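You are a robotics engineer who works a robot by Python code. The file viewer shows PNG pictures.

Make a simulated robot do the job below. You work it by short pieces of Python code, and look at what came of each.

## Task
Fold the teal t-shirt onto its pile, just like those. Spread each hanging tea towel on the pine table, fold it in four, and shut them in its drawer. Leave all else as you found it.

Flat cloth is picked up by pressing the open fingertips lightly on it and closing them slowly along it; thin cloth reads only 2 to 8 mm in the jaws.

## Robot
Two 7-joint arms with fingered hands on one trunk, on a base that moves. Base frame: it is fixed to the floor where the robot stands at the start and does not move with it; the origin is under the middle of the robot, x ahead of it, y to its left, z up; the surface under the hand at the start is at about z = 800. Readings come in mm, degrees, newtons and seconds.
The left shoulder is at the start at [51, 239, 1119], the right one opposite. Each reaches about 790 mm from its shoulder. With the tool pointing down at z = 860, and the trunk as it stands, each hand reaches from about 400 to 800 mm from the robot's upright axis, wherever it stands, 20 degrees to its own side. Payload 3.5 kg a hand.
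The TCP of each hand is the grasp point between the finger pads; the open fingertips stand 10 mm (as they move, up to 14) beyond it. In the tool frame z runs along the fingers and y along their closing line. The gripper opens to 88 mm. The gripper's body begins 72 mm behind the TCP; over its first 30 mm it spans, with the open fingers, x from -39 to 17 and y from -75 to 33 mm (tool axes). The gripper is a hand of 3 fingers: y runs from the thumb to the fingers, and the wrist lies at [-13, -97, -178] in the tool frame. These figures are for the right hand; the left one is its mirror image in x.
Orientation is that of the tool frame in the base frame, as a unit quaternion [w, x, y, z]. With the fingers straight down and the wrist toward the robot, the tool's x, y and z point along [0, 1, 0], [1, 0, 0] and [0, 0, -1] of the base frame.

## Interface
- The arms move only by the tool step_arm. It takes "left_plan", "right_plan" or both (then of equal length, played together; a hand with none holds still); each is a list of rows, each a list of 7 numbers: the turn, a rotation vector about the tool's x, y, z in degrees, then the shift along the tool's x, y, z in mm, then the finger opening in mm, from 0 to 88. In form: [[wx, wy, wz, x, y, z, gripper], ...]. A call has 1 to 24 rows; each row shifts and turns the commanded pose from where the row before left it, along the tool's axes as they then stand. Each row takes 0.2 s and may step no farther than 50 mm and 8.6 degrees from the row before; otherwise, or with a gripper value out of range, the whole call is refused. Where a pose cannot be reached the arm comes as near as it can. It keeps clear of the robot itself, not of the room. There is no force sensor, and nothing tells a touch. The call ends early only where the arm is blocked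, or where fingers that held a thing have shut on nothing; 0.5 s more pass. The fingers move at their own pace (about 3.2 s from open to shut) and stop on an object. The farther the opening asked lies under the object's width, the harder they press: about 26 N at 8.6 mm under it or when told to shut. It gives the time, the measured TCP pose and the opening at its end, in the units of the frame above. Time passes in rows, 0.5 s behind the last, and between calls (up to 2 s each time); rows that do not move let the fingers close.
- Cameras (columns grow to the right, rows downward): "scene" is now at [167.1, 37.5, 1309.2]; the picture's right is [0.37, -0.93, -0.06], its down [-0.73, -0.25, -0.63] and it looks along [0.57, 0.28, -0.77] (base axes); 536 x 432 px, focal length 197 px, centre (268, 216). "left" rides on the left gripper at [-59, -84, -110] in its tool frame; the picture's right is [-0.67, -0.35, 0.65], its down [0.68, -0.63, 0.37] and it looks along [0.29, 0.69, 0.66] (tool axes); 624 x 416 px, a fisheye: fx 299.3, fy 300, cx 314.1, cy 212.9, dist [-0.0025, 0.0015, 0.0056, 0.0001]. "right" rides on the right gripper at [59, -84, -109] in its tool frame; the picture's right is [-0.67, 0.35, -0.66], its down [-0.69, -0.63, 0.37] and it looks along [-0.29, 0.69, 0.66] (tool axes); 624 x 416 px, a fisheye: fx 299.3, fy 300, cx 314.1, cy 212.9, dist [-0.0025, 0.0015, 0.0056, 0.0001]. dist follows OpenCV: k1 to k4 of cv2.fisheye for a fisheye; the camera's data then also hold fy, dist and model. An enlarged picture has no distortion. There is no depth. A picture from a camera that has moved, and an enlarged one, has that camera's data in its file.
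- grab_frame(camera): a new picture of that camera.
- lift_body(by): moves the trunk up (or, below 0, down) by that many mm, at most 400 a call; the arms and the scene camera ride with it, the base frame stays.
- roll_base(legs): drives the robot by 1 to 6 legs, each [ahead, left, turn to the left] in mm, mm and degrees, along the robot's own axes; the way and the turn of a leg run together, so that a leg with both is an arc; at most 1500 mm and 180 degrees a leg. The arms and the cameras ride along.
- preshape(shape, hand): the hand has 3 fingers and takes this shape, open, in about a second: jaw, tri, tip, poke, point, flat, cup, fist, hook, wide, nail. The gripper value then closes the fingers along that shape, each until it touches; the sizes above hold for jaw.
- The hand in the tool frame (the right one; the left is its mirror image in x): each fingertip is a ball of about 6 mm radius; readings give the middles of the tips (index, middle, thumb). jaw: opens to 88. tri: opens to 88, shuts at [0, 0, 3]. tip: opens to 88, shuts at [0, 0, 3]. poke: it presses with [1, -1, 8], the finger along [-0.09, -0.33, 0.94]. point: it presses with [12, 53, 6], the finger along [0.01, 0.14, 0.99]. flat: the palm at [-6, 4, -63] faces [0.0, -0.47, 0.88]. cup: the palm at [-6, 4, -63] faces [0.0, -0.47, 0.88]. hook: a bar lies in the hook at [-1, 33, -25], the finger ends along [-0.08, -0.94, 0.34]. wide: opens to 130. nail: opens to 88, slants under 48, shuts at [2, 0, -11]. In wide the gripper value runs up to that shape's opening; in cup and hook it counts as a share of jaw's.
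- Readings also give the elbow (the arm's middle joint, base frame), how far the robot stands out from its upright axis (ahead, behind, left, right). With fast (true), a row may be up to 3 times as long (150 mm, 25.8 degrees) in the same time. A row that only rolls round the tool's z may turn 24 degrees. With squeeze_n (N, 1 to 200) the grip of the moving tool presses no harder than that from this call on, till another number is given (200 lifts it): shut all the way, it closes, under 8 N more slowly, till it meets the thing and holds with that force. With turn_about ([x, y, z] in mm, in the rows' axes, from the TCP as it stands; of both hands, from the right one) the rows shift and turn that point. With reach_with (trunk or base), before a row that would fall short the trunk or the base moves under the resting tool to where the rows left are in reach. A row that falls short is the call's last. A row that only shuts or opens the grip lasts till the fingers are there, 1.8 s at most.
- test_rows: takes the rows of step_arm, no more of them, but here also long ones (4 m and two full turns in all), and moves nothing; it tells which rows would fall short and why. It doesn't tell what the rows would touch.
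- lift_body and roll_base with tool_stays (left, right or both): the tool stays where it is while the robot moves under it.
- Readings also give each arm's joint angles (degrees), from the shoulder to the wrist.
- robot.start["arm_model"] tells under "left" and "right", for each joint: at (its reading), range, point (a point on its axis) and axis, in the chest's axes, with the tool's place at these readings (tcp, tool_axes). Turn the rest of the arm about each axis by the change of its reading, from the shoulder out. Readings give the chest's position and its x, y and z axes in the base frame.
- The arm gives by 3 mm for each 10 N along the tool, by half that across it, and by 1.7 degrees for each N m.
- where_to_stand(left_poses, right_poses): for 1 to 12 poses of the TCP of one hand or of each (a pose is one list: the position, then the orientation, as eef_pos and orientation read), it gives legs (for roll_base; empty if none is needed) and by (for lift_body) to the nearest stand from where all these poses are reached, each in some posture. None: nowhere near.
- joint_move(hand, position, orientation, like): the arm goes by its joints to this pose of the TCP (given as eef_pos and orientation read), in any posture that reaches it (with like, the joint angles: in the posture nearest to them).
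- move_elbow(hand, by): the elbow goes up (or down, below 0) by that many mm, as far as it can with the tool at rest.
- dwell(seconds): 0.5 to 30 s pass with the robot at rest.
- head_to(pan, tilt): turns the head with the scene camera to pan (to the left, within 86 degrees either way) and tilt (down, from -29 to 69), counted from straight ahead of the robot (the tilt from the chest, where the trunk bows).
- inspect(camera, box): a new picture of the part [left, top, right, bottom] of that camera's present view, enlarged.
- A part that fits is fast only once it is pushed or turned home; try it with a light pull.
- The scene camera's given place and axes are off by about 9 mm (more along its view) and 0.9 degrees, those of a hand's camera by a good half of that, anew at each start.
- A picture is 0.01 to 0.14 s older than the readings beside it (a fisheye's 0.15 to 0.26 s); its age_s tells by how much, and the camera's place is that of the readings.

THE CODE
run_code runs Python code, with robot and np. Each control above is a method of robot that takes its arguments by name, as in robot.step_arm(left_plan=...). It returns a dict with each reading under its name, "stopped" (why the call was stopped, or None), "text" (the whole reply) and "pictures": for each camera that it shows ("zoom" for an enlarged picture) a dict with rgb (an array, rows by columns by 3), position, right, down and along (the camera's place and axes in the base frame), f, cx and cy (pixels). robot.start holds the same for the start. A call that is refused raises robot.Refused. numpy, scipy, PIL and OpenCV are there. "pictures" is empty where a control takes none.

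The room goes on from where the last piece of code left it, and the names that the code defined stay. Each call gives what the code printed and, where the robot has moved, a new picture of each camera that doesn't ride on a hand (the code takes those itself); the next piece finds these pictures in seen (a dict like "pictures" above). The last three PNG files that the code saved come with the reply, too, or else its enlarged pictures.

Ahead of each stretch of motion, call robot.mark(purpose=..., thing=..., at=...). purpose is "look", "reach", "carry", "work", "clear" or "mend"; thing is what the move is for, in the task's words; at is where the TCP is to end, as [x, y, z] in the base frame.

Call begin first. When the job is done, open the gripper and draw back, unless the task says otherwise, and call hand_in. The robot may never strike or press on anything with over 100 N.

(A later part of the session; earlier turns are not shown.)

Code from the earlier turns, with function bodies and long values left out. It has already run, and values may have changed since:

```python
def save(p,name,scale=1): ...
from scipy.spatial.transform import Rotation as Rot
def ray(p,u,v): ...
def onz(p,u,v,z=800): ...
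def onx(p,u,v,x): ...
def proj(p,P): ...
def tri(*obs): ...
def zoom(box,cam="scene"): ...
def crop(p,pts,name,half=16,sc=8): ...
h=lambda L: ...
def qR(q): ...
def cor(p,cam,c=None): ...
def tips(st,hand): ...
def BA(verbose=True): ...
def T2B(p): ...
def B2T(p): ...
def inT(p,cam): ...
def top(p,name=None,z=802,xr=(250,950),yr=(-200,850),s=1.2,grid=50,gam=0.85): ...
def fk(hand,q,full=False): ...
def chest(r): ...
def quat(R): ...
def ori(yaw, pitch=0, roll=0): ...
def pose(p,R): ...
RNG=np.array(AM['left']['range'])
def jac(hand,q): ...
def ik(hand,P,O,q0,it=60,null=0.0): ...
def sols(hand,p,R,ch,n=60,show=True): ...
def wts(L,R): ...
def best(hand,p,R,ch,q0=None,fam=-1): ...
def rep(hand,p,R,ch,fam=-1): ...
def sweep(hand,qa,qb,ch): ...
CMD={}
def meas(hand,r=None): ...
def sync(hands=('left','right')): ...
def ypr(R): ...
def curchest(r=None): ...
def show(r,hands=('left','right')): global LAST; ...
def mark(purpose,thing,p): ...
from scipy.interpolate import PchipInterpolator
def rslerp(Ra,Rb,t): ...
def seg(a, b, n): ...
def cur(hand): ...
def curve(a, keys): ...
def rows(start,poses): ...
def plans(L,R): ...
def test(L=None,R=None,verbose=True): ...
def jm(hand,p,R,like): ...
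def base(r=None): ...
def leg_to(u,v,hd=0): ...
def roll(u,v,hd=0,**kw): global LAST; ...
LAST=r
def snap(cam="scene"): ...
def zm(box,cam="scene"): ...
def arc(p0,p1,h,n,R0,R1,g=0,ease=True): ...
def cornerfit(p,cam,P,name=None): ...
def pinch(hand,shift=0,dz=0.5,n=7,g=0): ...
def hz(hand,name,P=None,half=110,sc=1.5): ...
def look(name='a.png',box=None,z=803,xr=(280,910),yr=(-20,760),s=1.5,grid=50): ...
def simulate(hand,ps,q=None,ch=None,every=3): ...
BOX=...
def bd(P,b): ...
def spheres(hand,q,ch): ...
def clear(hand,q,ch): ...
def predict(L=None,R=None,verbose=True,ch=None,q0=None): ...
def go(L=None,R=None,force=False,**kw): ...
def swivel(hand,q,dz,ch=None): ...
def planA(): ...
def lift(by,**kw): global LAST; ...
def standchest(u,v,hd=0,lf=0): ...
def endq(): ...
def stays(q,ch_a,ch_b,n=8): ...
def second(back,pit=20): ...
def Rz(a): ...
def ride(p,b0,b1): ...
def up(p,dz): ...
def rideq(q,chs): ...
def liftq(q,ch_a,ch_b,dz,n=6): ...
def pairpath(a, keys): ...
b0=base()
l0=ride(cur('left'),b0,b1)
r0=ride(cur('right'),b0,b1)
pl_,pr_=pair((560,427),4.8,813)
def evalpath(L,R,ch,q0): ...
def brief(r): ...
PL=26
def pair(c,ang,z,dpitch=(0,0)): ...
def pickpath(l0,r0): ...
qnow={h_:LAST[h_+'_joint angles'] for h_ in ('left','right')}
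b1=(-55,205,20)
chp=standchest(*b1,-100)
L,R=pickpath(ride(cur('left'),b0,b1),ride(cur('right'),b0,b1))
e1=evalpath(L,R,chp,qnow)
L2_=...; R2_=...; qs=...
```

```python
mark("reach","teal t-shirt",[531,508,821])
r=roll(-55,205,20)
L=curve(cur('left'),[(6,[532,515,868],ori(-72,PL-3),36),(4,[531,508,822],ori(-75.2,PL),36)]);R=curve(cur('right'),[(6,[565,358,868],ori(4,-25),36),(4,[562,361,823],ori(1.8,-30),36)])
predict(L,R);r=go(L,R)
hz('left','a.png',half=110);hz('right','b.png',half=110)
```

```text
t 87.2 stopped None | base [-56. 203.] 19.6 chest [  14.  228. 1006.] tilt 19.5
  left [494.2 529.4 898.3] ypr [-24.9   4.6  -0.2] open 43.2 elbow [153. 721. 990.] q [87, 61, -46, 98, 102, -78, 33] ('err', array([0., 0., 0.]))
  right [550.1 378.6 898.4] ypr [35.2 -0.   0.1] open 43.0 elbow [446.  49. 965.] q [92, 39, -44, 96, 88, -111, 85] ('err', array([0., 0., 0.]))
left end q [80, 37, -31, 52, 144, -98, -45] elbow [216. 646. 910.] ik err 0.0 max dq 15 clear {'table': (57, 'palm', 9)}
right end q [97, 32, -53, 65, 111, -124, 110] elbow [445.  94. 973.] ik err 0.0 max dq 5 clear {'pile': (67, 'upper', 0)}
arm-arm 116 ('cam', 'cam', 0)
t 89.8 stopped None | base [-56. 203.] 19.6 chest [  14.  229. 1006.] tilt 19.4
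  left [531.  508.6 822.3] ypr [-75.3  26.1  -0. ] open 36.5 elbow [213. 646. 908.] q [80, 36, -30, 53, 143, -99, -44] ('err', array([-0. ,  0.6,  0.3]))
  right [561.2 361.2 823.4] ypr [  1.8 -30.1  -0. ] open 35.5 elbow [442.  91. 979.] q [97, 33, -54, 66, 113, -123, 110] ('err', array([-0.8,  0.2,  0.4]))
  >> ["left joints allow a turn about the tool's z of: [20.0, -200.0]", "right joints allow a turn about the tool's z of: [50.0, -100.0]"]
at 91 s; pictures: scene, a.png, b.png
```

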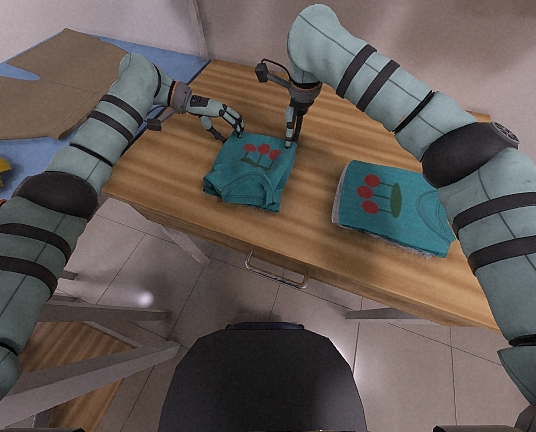

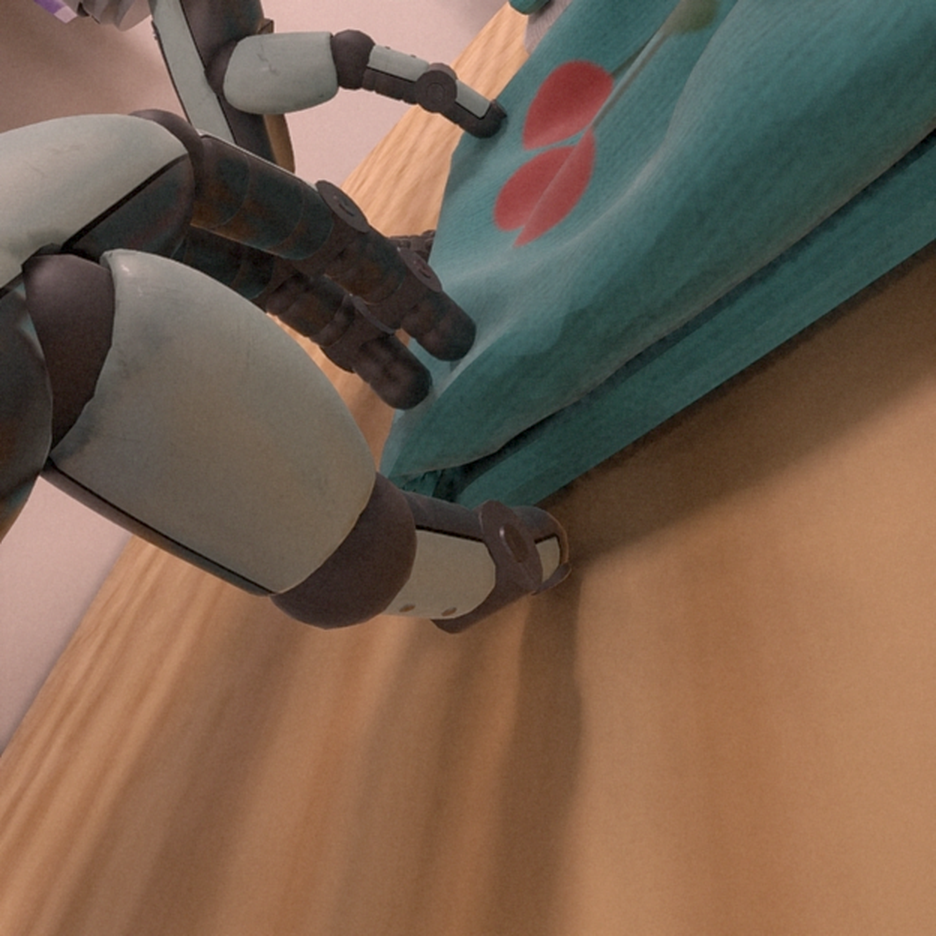

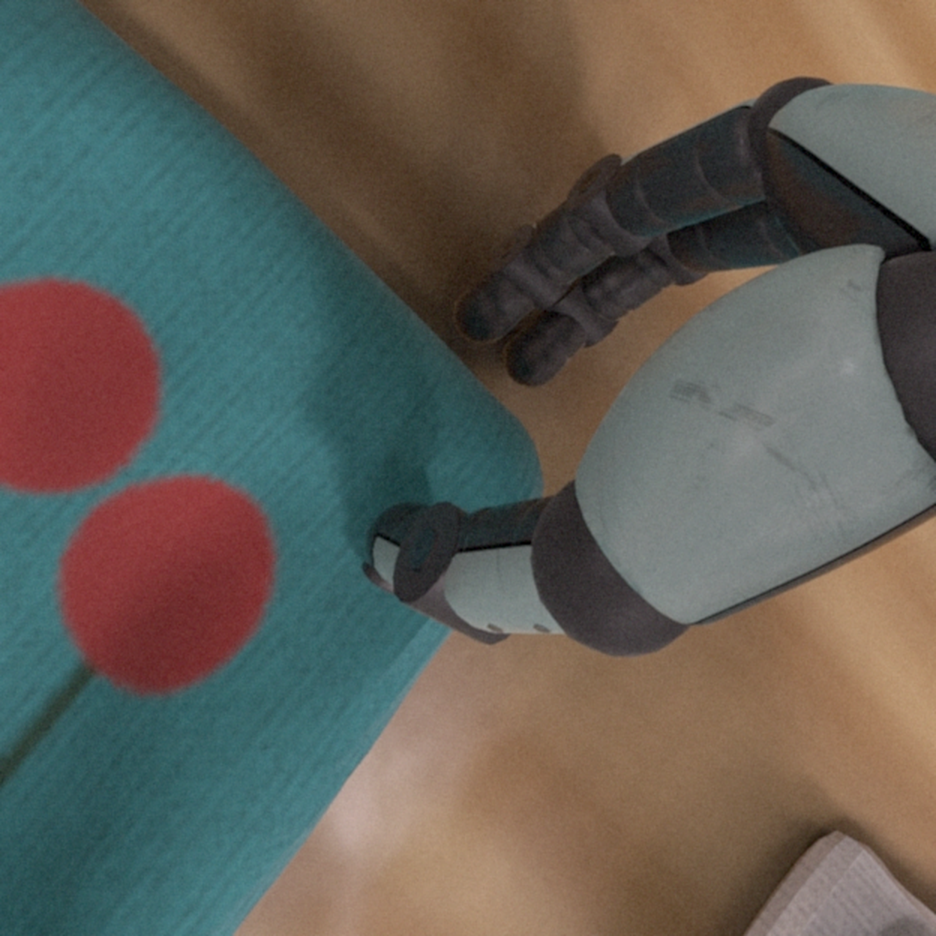

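```python
pl_,pr_=pair((560,427),4.8,813.3)
L=curve(cur('left'),[(2,[531.3,503,818],pl_[1],30),(5,pl_[0],pl_[1],0),(1,pl_[0],pl_[1],0)]);R=curve(cur('right'),[(2,[557,361,819],pr_[1],30),(5,pr_[0],pr_[1],0),(1,pr_[0],pr_[1],0)])
r=go(L,R);print(r['left_fingertips'],r['right_fingertips'])
hz('left','a.png',half=110);hz('right','b.png',half=110)
```

```text
t 94.0 stopped None | base [-56. 203.] 19.6 chest [  13.  228. 1006.] tilt 19.4
  left [532.2 496.6 814.6] ypr [-75.3  26.1  -0. ] open 8.2 elbow [213. 641. 902.] q [79, 35, -30, 54, 142, -97, -44] ('err', array([0.1, 0.6, 1.3]))
  right [548.  361.6 814.9] ypr [  1.9 -30.2   0. ] open 5.5 elbow [443.  84. 973.] q [96, 34, -55, 70, 113, -122, 113] ('err', array([-1. ,  0.8,  1.6]))
  >> ["left joints allow a turn about the tool's z of: [20.0, -200.0]", "right joints allow a turn about the tool's z of: [50.0, -110.0]"]
[[-5.9, 9.1, 2.8], [10.1, 6.6, 1.5], [-3.8, -2.9, -1.6]] [[5.3, 5.7, 2.1], [-10.0, 6.6, 2.7], [1.2, -9.6, 1.8]]
at 94 s; pictures: scene, a.png, b.png
```

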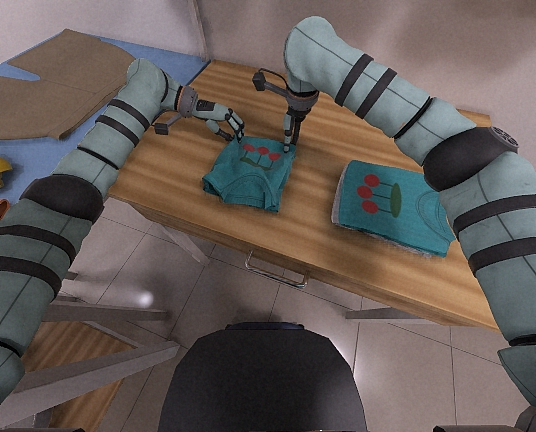

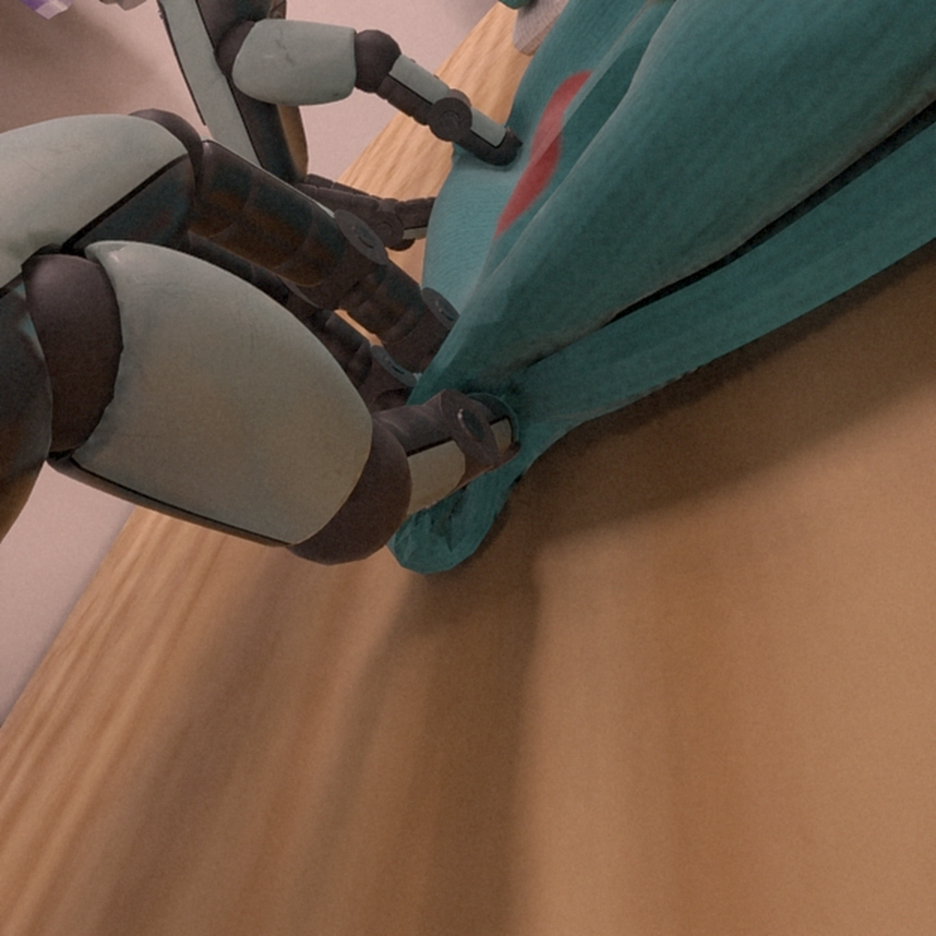

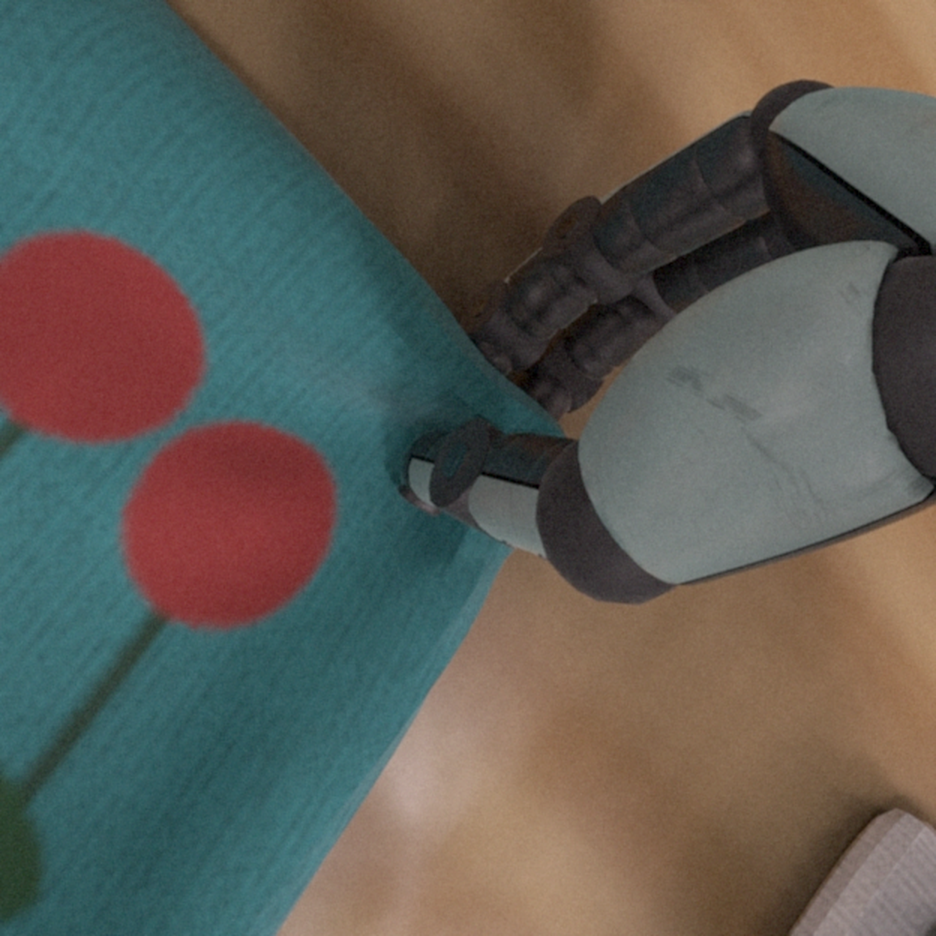

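```python
mark("carry","teal t-shirt",[529,198,850])
L,R=pairpath((560,427,4.8,813.3,0,0),[(4,550,422,6,865,-3,5),(7,520,400,15,975,-12,18)])
predict(L,R);r=go(L,R)
liftq({h_:LAST[h_+'_joint angles'] for h_ in ('left','right')},curchest(),standchest(*base(),0),100)
p_=snap();u_,v_=proj(p_,[490,400,890]);save(zm([u_-90,v_-80,u_+90,v_+80]),'a.png',1.6)
hz('left','b.png',P=[510,420,920],half=190);hz('right','c.png',P=[510,400,920],half=190)
```

```text
left end q [92, 51, -36, 84, 135, -90, -6] elbow [198. 688. 991.] ik err 0.0 max dq 5 clear {'table': (61, 'palm', 0)}
right end q [110, 47, -55, 92, 122, -132, 121] elbow [ 449.   42. 1064.] ik err 0.0 max dq 2 clear {}
arm-arm 91 ('palm', 'cam', 10)
t 96.7 stopped None | base [-56. 203.] 19.6 chest [  14.  228. 1006.] tilt 19.4
  left [479.6 463.1 974.5] ypr [-64.9  14.3   0.2] open 1.4 elbow [193. 690. 993.] q [92, 51, -37, 85, 135, -89, -6] ('err', array([-0.7,  0.2, -0.5]))
  right [520.3 333.1 974.9] ypr [ 11.8 -12.3  -0.2] open 0.5 elbow [ 446.   41. 1066.] q [110, 47, -54, 92, 123, -133, 122] ('err', array([-0.6,  0.1, -0.1]))
  >> ["left joints allow a turn about the tool's z of: [40.0, -130.0]", "right joints allow a turn about the tool's z of: [60.0, -110.0]"]
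lift left [85, 44, -39, 72, 136, -91, -15] 0.0 (47, 'upper', 'shelf')
lift right [99, 39, -52, 81, 113, -128, 110] 0.0 (164, 'upper', 'pile')
at 98 s; pictures: scene, a.png, b.png, c.png
```

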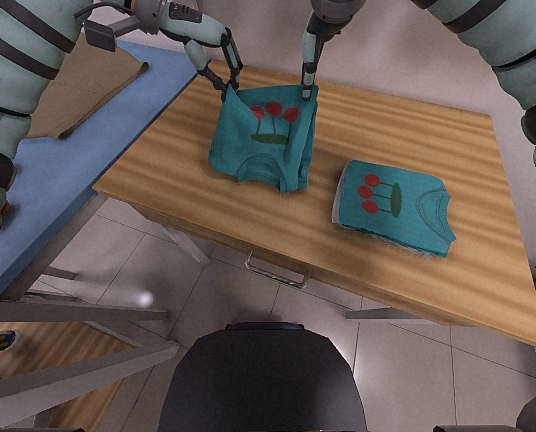

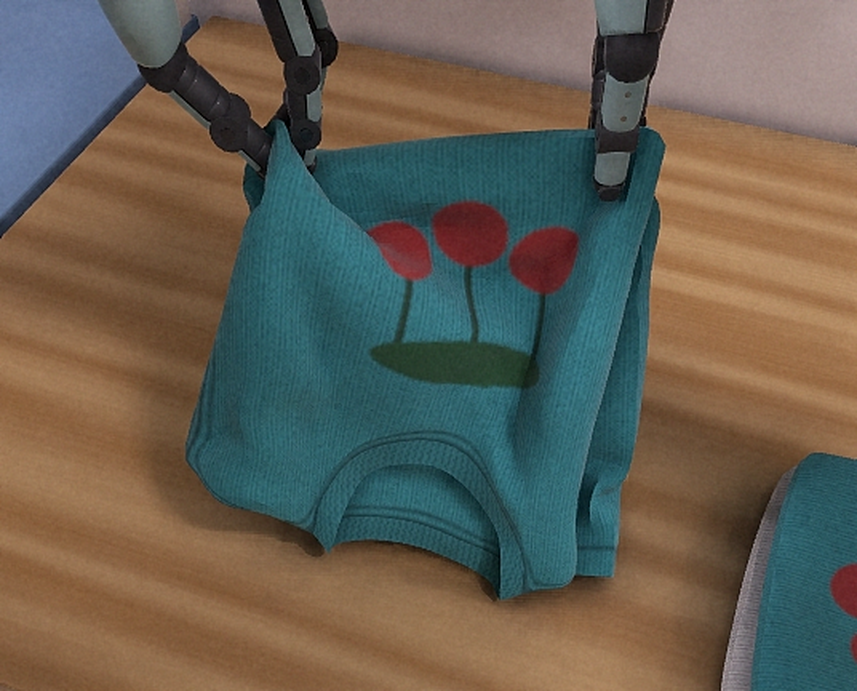

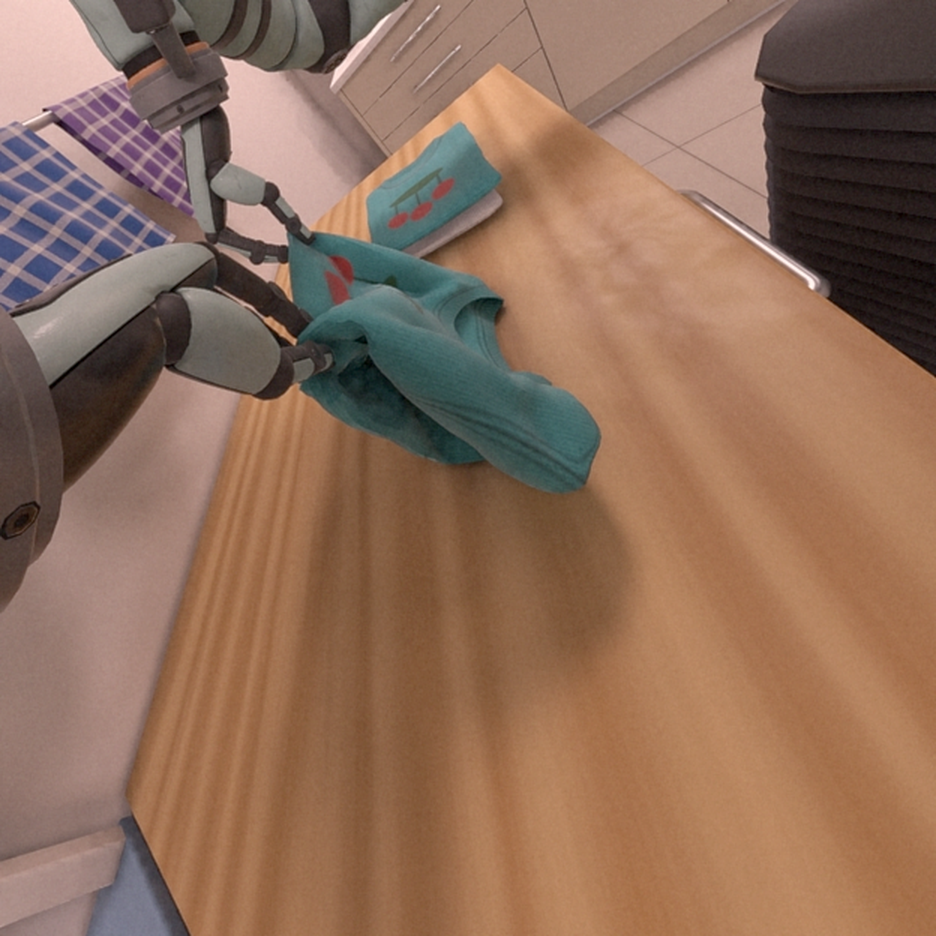

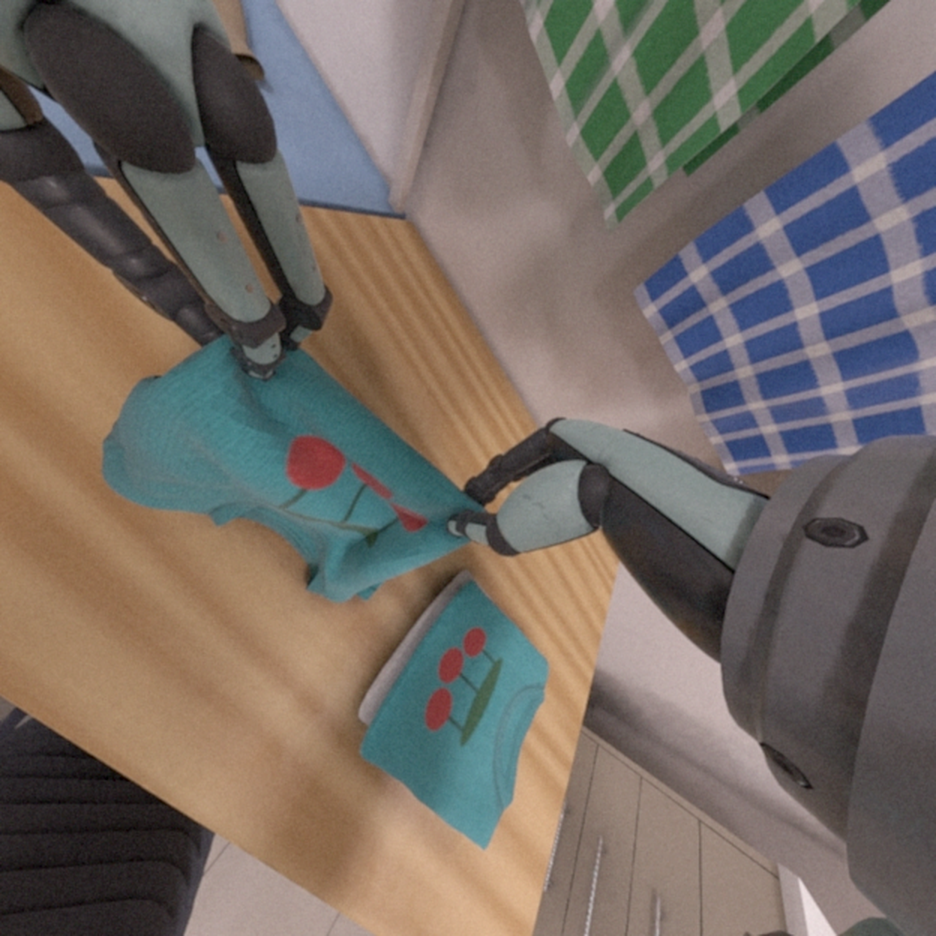

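```python
r=lift(100)
r=roll(-10,-40,22)
def pairfit():
    l,r_=meas('left')[0],meas('right')[0];d=l-r_;ang=np.degrees(np.arctan2(d[1],d[0]))-np.degrees(np.arctan2(136,-5.5));c=l-Rz(ang)@[-22,71,0];return c[0],c[1],ang,(l[2]+r_[2])/2
a=pairfit();print(np.round(a,1))
L3_,R3_=pairpath((*a,-12,18),[(16,464,0,90,1072,-12,18)])
L4_,R4_=pairpath((464,0,90,1072,-12,18),[(3,464,45,90,1025,-12,18),(8,464,200,90,875,-3,3),(2,464,214,90,850,0,0)])
predict(L3_+L4_,R3_+R4_);test(L3_+L4_,R3_+R4_)
p_=snap();u_,v_=proj(p_,[a[0],a[1],960]);save(zm([u_-90,v_-100,u_+90,v_+80]),'a.png',1.6)
```

```text
t 100.4 stopped None | base [-56. 203.] 19.6 chest [ -29.  213. 1118.] tilt 10.4
  left [ 480.7  463.6 1072.4] ypr [-64.9  14.   -0.1] open 1.4 elbow [ 175.  646. 1101.] q [84, 41, -34, 70, 133, -96, -12] ('err', array([0., 0., 0.]))
  right [ 521.3  334.7 1073.2] ypr [ 11.8 -12.4   0.1] open 0.5 elbow [ 389.   33. 1230.] q [112, 45, -76, 81, 118, -106, 102] ('err', array([0., 0., 0.]))
[-198.0, 257.0]
t 102.8 stopped None | base [ -8. -40.] 22.1 chest [  17.  -29. 1118.] tilt 10.3
  left [ 515.6  242.9 1074.6] ypr [-62.5  14.    0.1] open 1.4 elbow [ 204.  413. 1102.] q [84, 41, -34, 70, 133, -96, -12] ('err', array([0., 0., 0.]))
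  right [ 561.9  115.2 1075.4] ypr [ 14.2 -12.2   0.2] open 0.5 elbow [ 443. -192. 1231.] q [112, 46, -76, 81, 118, -106, 102] ('err', array([0., 0., 0.]))
[ 558.1  181.9   17.6 1075. ]
left end q [84, 48, -101, 132, 31, -102, 143] elbow [ 181.  434. 1084.] ik err 0.0 max dq 12 clear {'pile': (69, 'palm', 28)}
right end q [92, 9, -67, 36, 109, -95, 8] elbow [ 403.  -48. 1078.] ik err 0.0 max dq 8 clear {}
arm-arm 79 ('cam', 'upper', 15)
left rows 29 max step 30.6 max turn 4.6
right rows 29 max step 30.6 max turn 5.0
every row is in reach
at 103 s; pictures: scene, a.png
```

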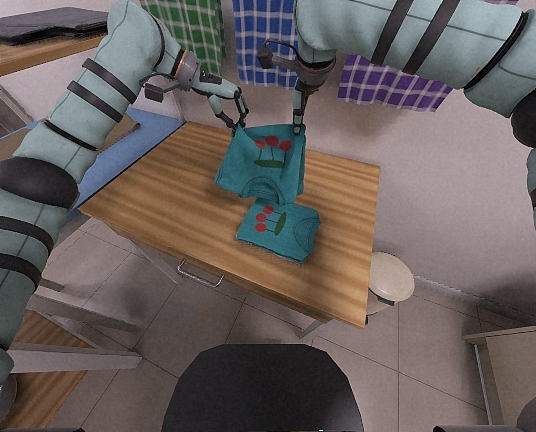

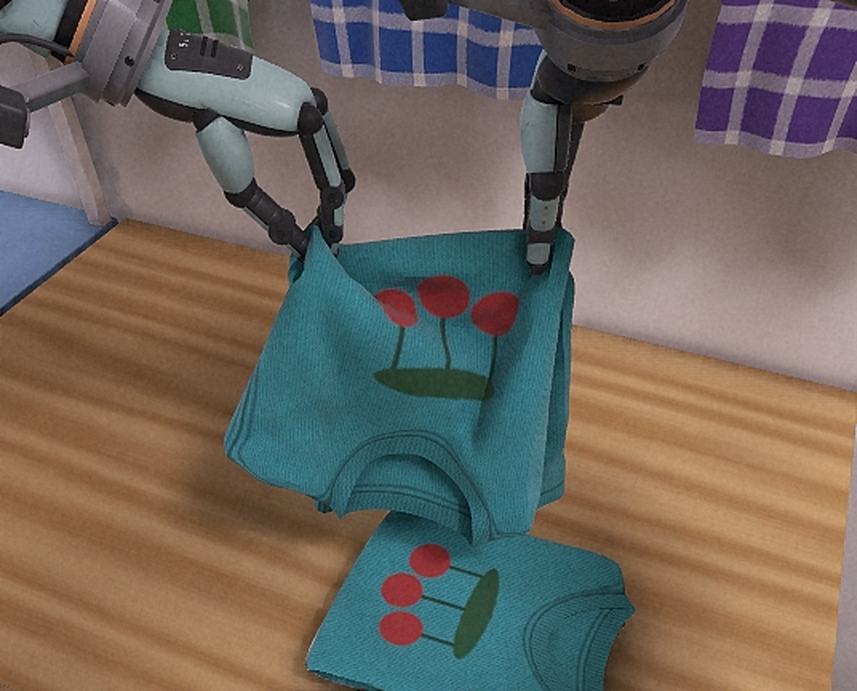

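```python
r=go(L3_,R3_)
p_=snap();u_,v_=proj(p_,[464,0,930]);zs=zm([u_-90,v_-90,u_+90,v_+80]);save(zs,'a.png',1.8)
zl=hz('left','b.png',P=[464,0,900],half=150);zr=hz('right','c.png',P=[464,0,900],half=150)
```

```text
t 107.6 stopped None | base [ -8. -40.] 22.1 chest [  17.  -30. 1116.] tilt 10.5
  left [ 393.4  -22.1 1072.2] ypr [10.  13.9  0. ] open 1.2 elbow [ 254.  251. 1260.] q [125, 21, -73, 113, 104, -118, 147] ('err', array([ 0.4, -0.1,  0.2]))
  right [ 529.   -16.3 1071.7] ypr [ 87.2 -11.9  -0.1] open 0.5 elbow [ 441. -328. 1170.] q [90, 68, -50, 98, 136, -102, 21] ('err', array([-0. ,  0.2, -0.3]))
  >> ["left joints allow a turn about the tool's z of: [160.0, -40.0]", "right joints allow a turn about the tool's z of: [150.0, -40.0]"]
at 109 s; pictures: scene, a.png, b.png, c.png
```

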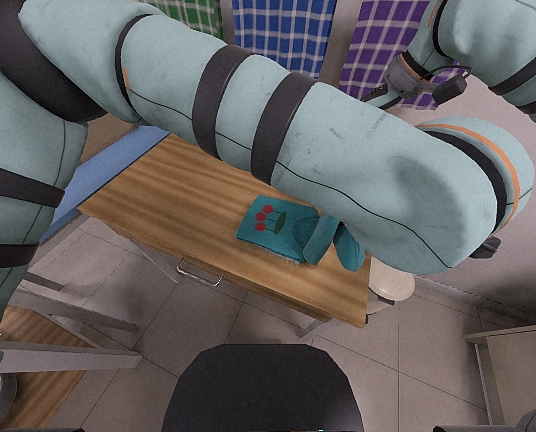

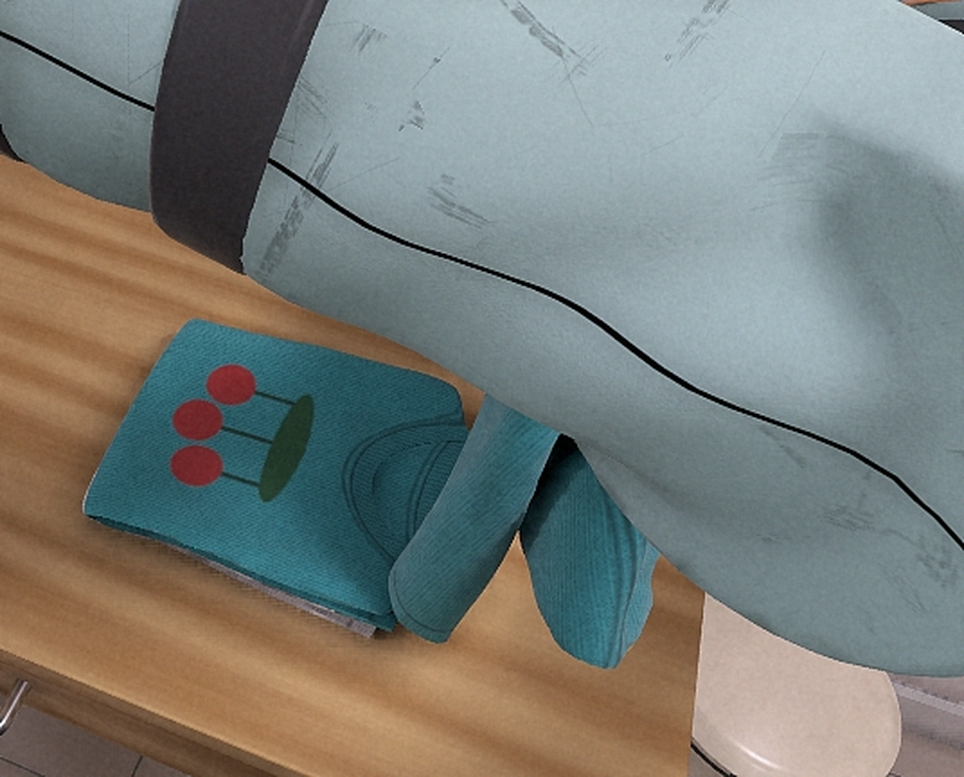

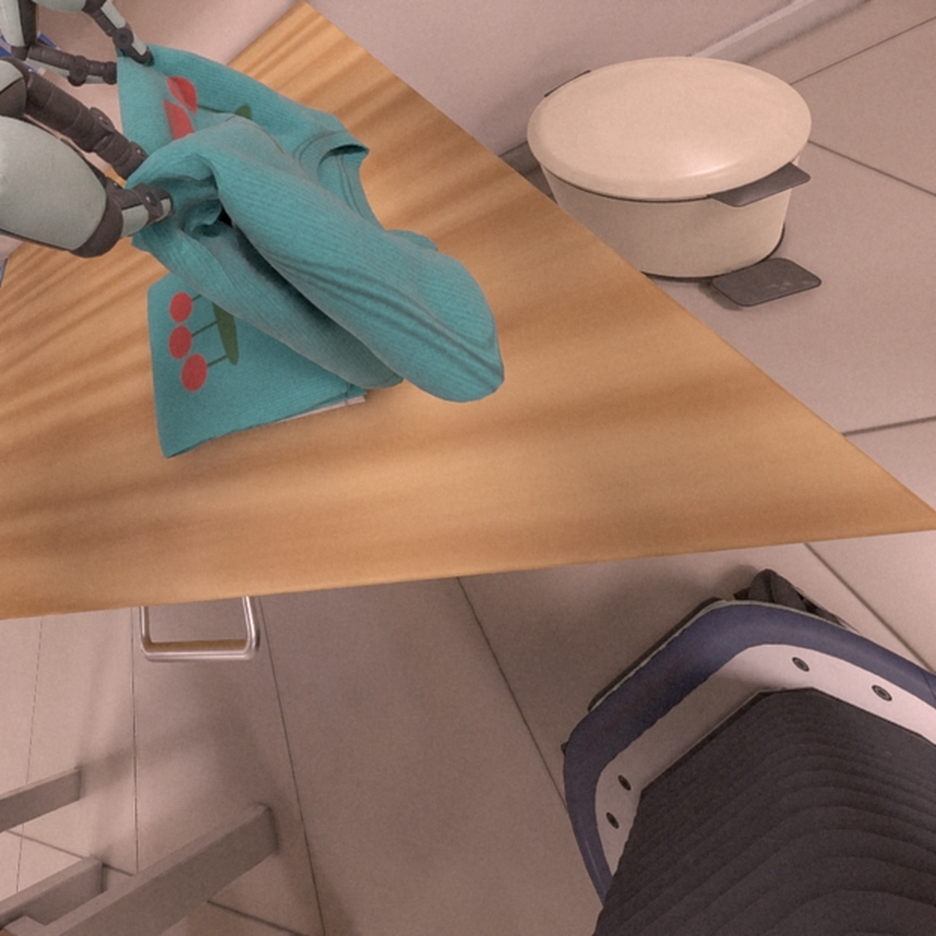

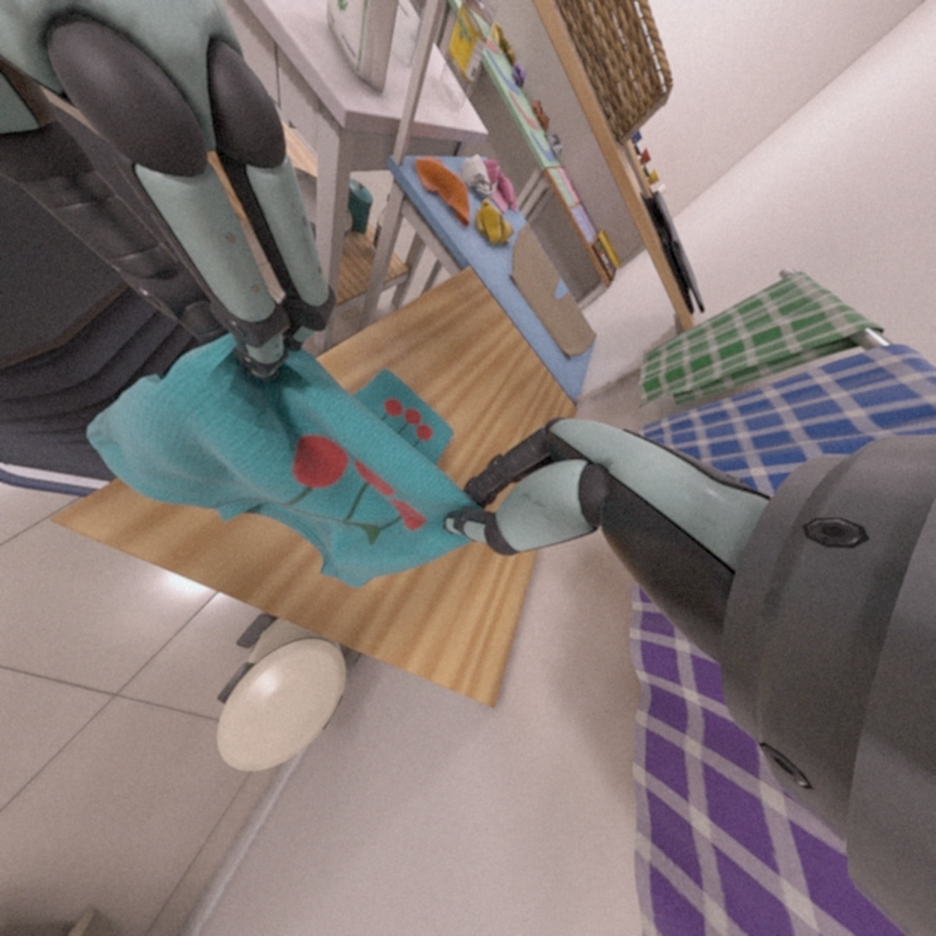

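```python
BOX['post2']=([-20,765,0],[30,810,1140]);BOX['white']=([-1000,780,0],[-100,1500,930]);BOX['blue']=([-20,758,700],[905,1400,825]);BOX['shelf']=([-20,765,1134],[905,1200,1240])
print('hem',tri((zs,440/1.8,640/1.8),(zl,400/1.5,380/1.5)),'shoulder',tri((zs,612/1.8,667/1.8),(zl,500/1.5,385/1.5)))
L4_,R4_=pairpath((464,0,90,1072,-12,18),[(4,464,5,90,1018,-12,18),(3,464,52,90,997,-12,18),(4,464,120,90,942,-9,13),(4,464,180,90,888,-4,6),(3,464,210,90,858,0,0)])
predict(L4_,R4_);r=go(L4_,R4_)
p_=snap();u_,v_=proj(p_,[464,100,850]);zs=zm([u_-70,v_-60,u_+70,v_+55]);save(zs,'a.png',1.8)
zl=hz('left','b.png',P=[464,100,850],half=170);zr=hz('right','c.png',P=[464,100,850],half=190)
```

```text
hem (array([376.8, -17.7, 832.2]), [1.9, 1.9]) shoulder (array([336.9, -78.2, 948.1]), [1.9, 1.9])
left end q [87, 47, -102, 133, 34, -104, 145] elbow [ 188.  430. 1096.] ik err 0.0 max dq 6 clear {}
right end q [93, 11, -67, 39, 110, -97, 10] elbow [ 409.  -56. 1080.] ik err 0.0 max dq 9 clear {}
arm-arm 79 ('cam', 'upper', 0)
t 113.6 stopped None | base [ -8. -40.] 22.1 chest [  16.  -29. 1117.] tilt 10.4
  left [392.2 187.5 858.4] ypr [10.  26.2 -0.2] open 1.2 elbow [ 187.  429. 1096.] q [88, 47, -102, 133, 34, -105, 146] ('err', array([-0.8, -0.5,  0.4]))
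  right [528.3 194.2 858.9] ypr [ 87.2 -30.2   0.1] open 0.0 elbow [ 409.  -59. 1082.] q [92, 12, -67, 41, 110, -97, 11] ('err', array([-0.7,  0.7,  0.9]))
  >> ["left joints allow a turn about the tool's z of: [230.0, -80.0]", "right joints allow a turn about the tool's z of: [90.0, -10.0]"]
at 114 s; pictures: scene, a.png, b.png, c.png
```

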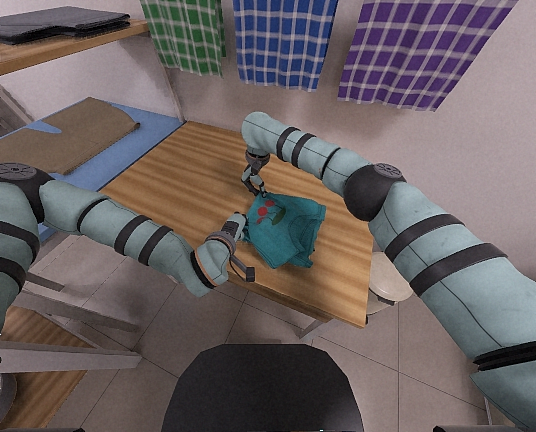

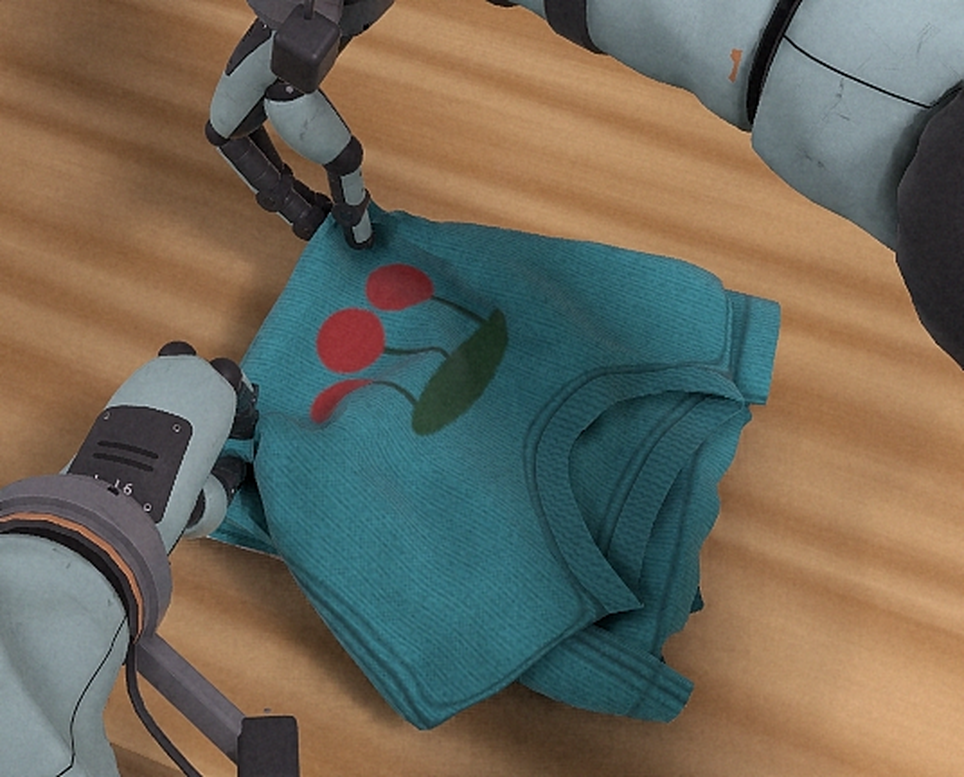

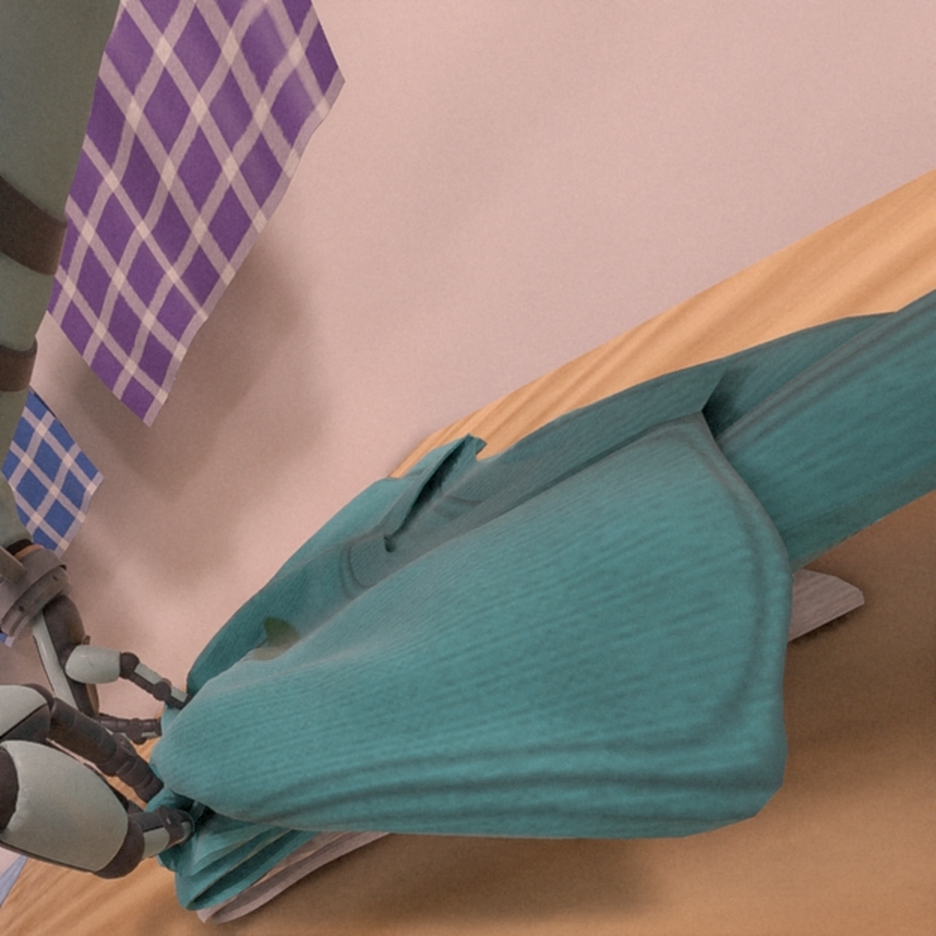

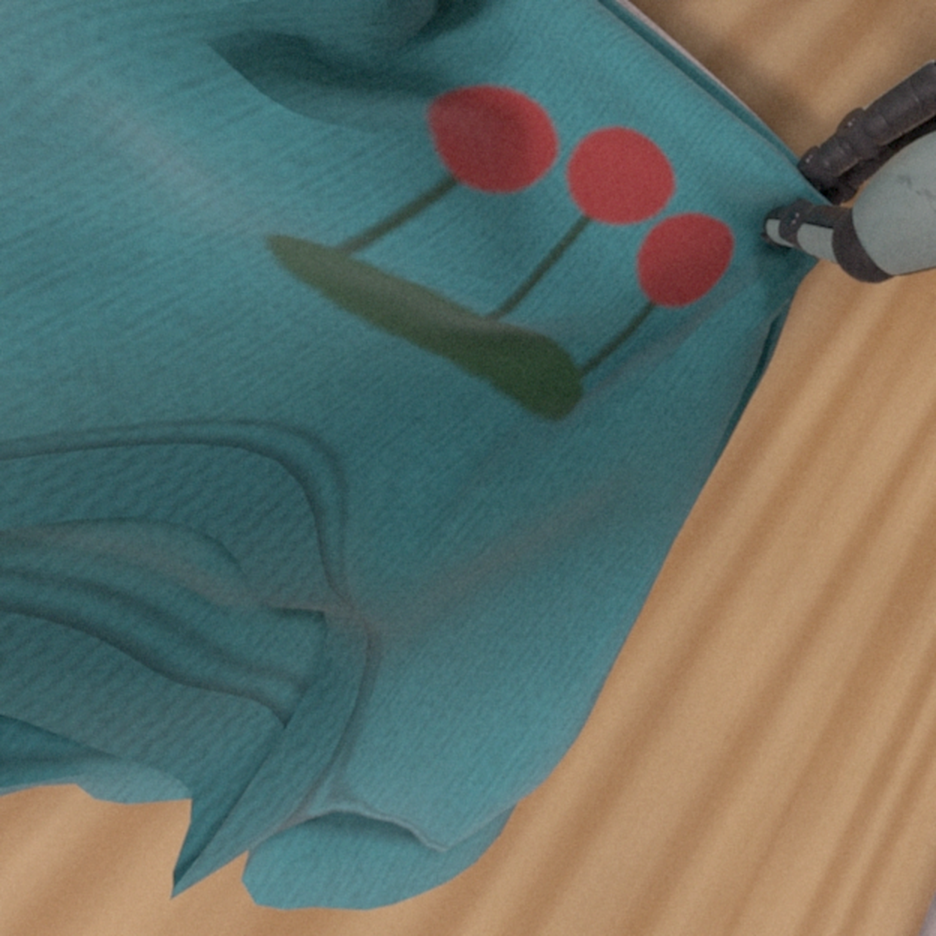

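```python
top(zs,'a.png',z=852,xr=(290,620),yr=(-80,260),s=3,grid=25)
print('collar R',tri((zs,750/1.8,412/1.8),(zr,175/1.5,895/1.5)),'cherry R',tri((zs,399/1.8,286/1.8),(zr,685/1.5,260/1.5)),'mid',tri((zs,351/1.8,340/1.8),(zr,620/1.5,175/1.5)))
print('leaf L',tri((zs,418/1.8,433/1.8),(zr,268/1.5,240/1.5)),'hem R',tri((zs,767/1.8,404/1.8),(zr,246/1.5,885/1.5)))
print('shoulder L',tri((zs,425/1.8,728/1.8),(zl,778/1.5,795/1.5)),'collar L',tri((zs,643/1.8,607/1.8),(zl,720/1.5,375/1.5)))
zl2=hz('left','b.png',P=[400,40,850],half=200)
```

```text
collar R (array([500.1,  -3.5, 858.6]), [1.2, 1.2]) cherry R (array([504.4, 156.3, 860.9]), [0.3, 0.3]) mid (array([472.1, 165.7, 855.9]), [0.2, 0.2])
leaf L (array([427.8, 117.7, 871.5]), [0.4, 0.4]) hem R (array([512.9,  -9.7, 852.3]), [2.0, 2.0])
shoulder L (array([329.2,  74.8, 833.6]), [0.9, 0.9]) collar L (array([395.2,  13.8, 859.1]), [0.1, 0.1])
at 114 s; pictures: a.png, b.png
```

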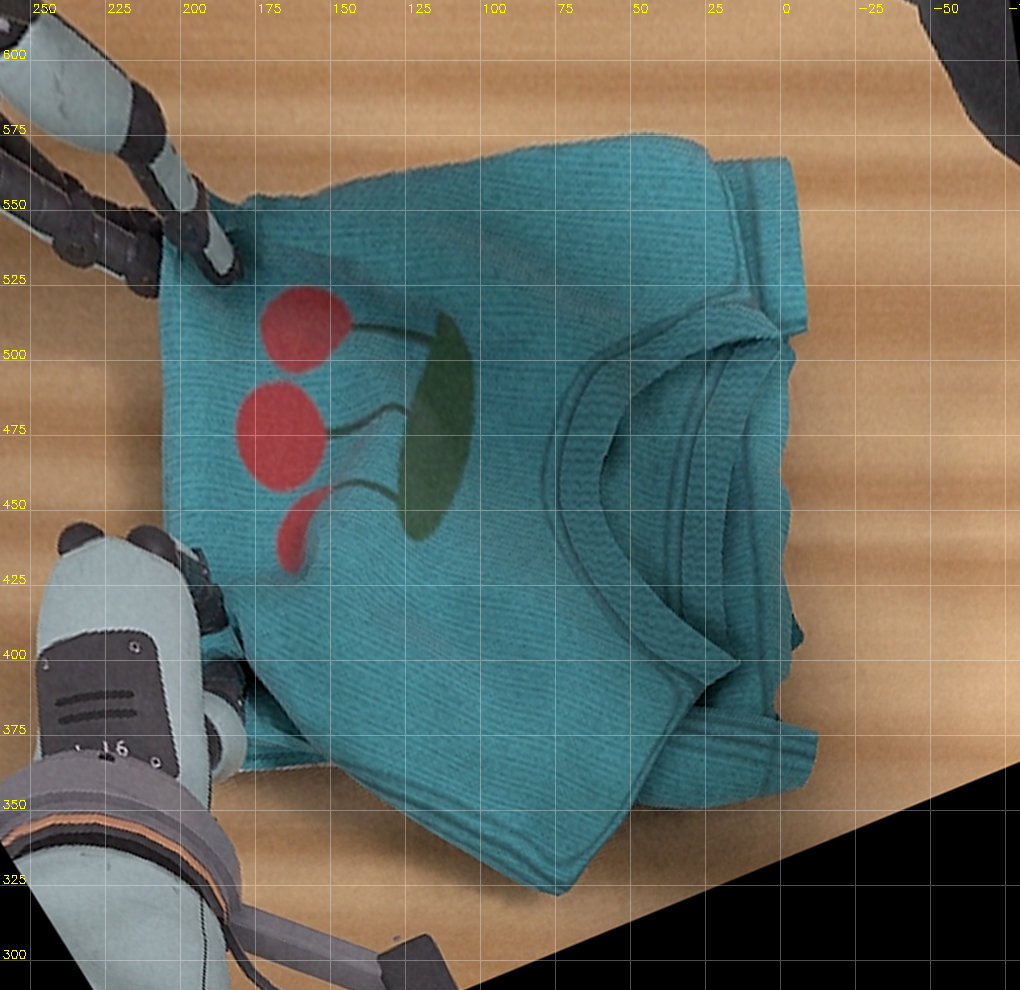

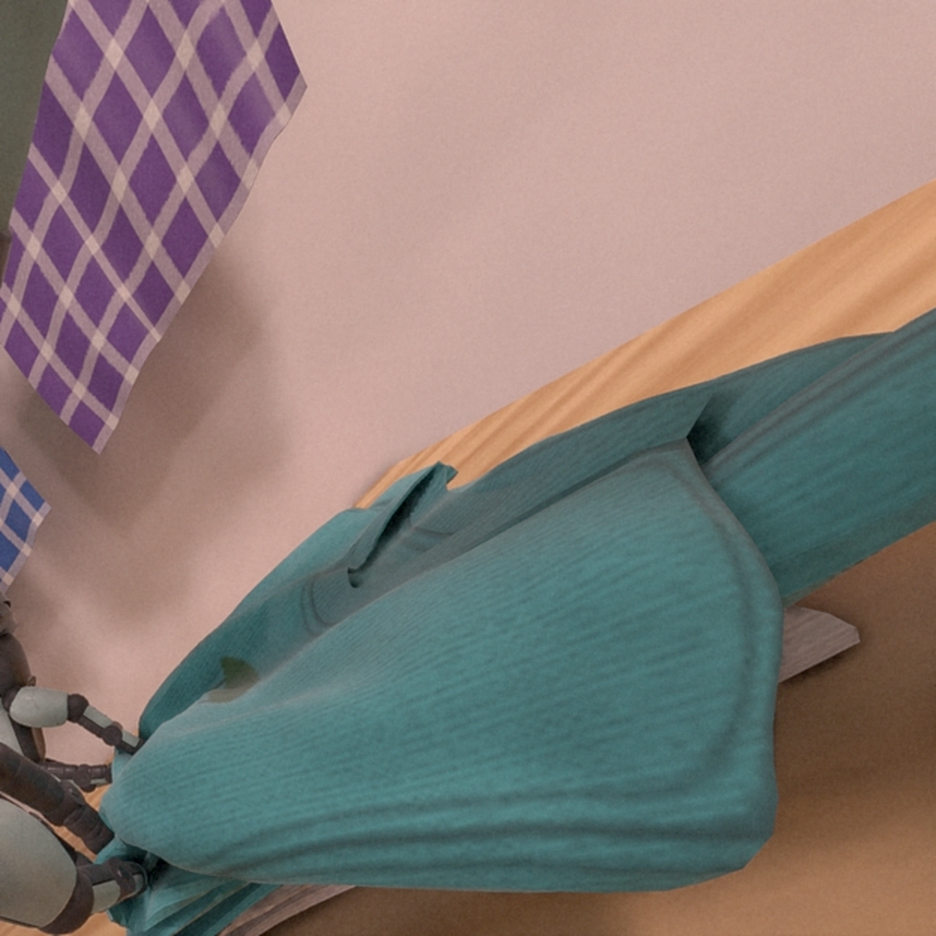

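```python
Rl,Rr=CMD['left'][1],CMD['right'][1]
L=curve(cur('left'),[(3,[380,196,851],Rl,0),(5,[366,197,858],Rl,28),(3,[345,195,880],ori(8,20),32),(5,[350,260,950],ori(-10,10),32)])
R=curve(cur('right'),[(3,[531,199,851],Rr,0),(5,[531,212,857],Rr,26),(3,[531,232,880],ori(85,-24),32),(5,[540,180,945],ori(55,-8),32)])
predict(L,R);mark("clear","teal t-shirt",[540,180,945]);r=go(L,R);sync()
def pile_look(name='a.png',z=852):
    p_=snap();u_,v_=proj(p_,[464,100,850]);zs=zm([u_-70,v_-60,u_+70,v_+55]);top(zs,name,z=z,xr=(290,620),yr=(-80,260),s=3,grid=25);return zs
zs=pile_look();zl=hz('left','b.png',P=[450,90,850],half=130);zr=hz('right','c.png',P=[464,100,850],half=190)
```

```text
left end q [141, 68, -145, 138, 23, -33, 123] elbow [  83.  428. 1318.] ik err 0.3 max dq 22 clear {}
right end q [93, 36, -69, 80, 96, -80, 56] elbow [ 458. -168. 1122.] ik err 0.1 max dq 14 clear {}
arm-arm 114 ('palm', 'cam', 0)
t 118.6 stopped None | base [ -8. -40.] 22.1 chest [  16.  -29. 1118.] tilt 10.3
  left [348.8 259.7 949. ] ypr [-10.   10.1  -0.1] open 30.0 elbow [  64.  461. 1279.] q [130, 76, -130, 139, 39, -39, 105] ('err', array([-1.2, -0.3, -1. ]))
  right [539.  180.5 945.3] ypr [54.9 -8.  -0.1] open 31.7 elbow [ 456. -170. 1122.] q [93, 36, -68, 82, 95, -82, 57] ('err', array([-1. ,  0.5,  0.3]))
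  >> ["left joints allow a turn about the tool's z of: [330.0, -60.0]", "right joints allow a turn about the tool's z of: [100.0, -70.0]"]
at 119 s; pictures: scene, a.png, b.png, c.png
```

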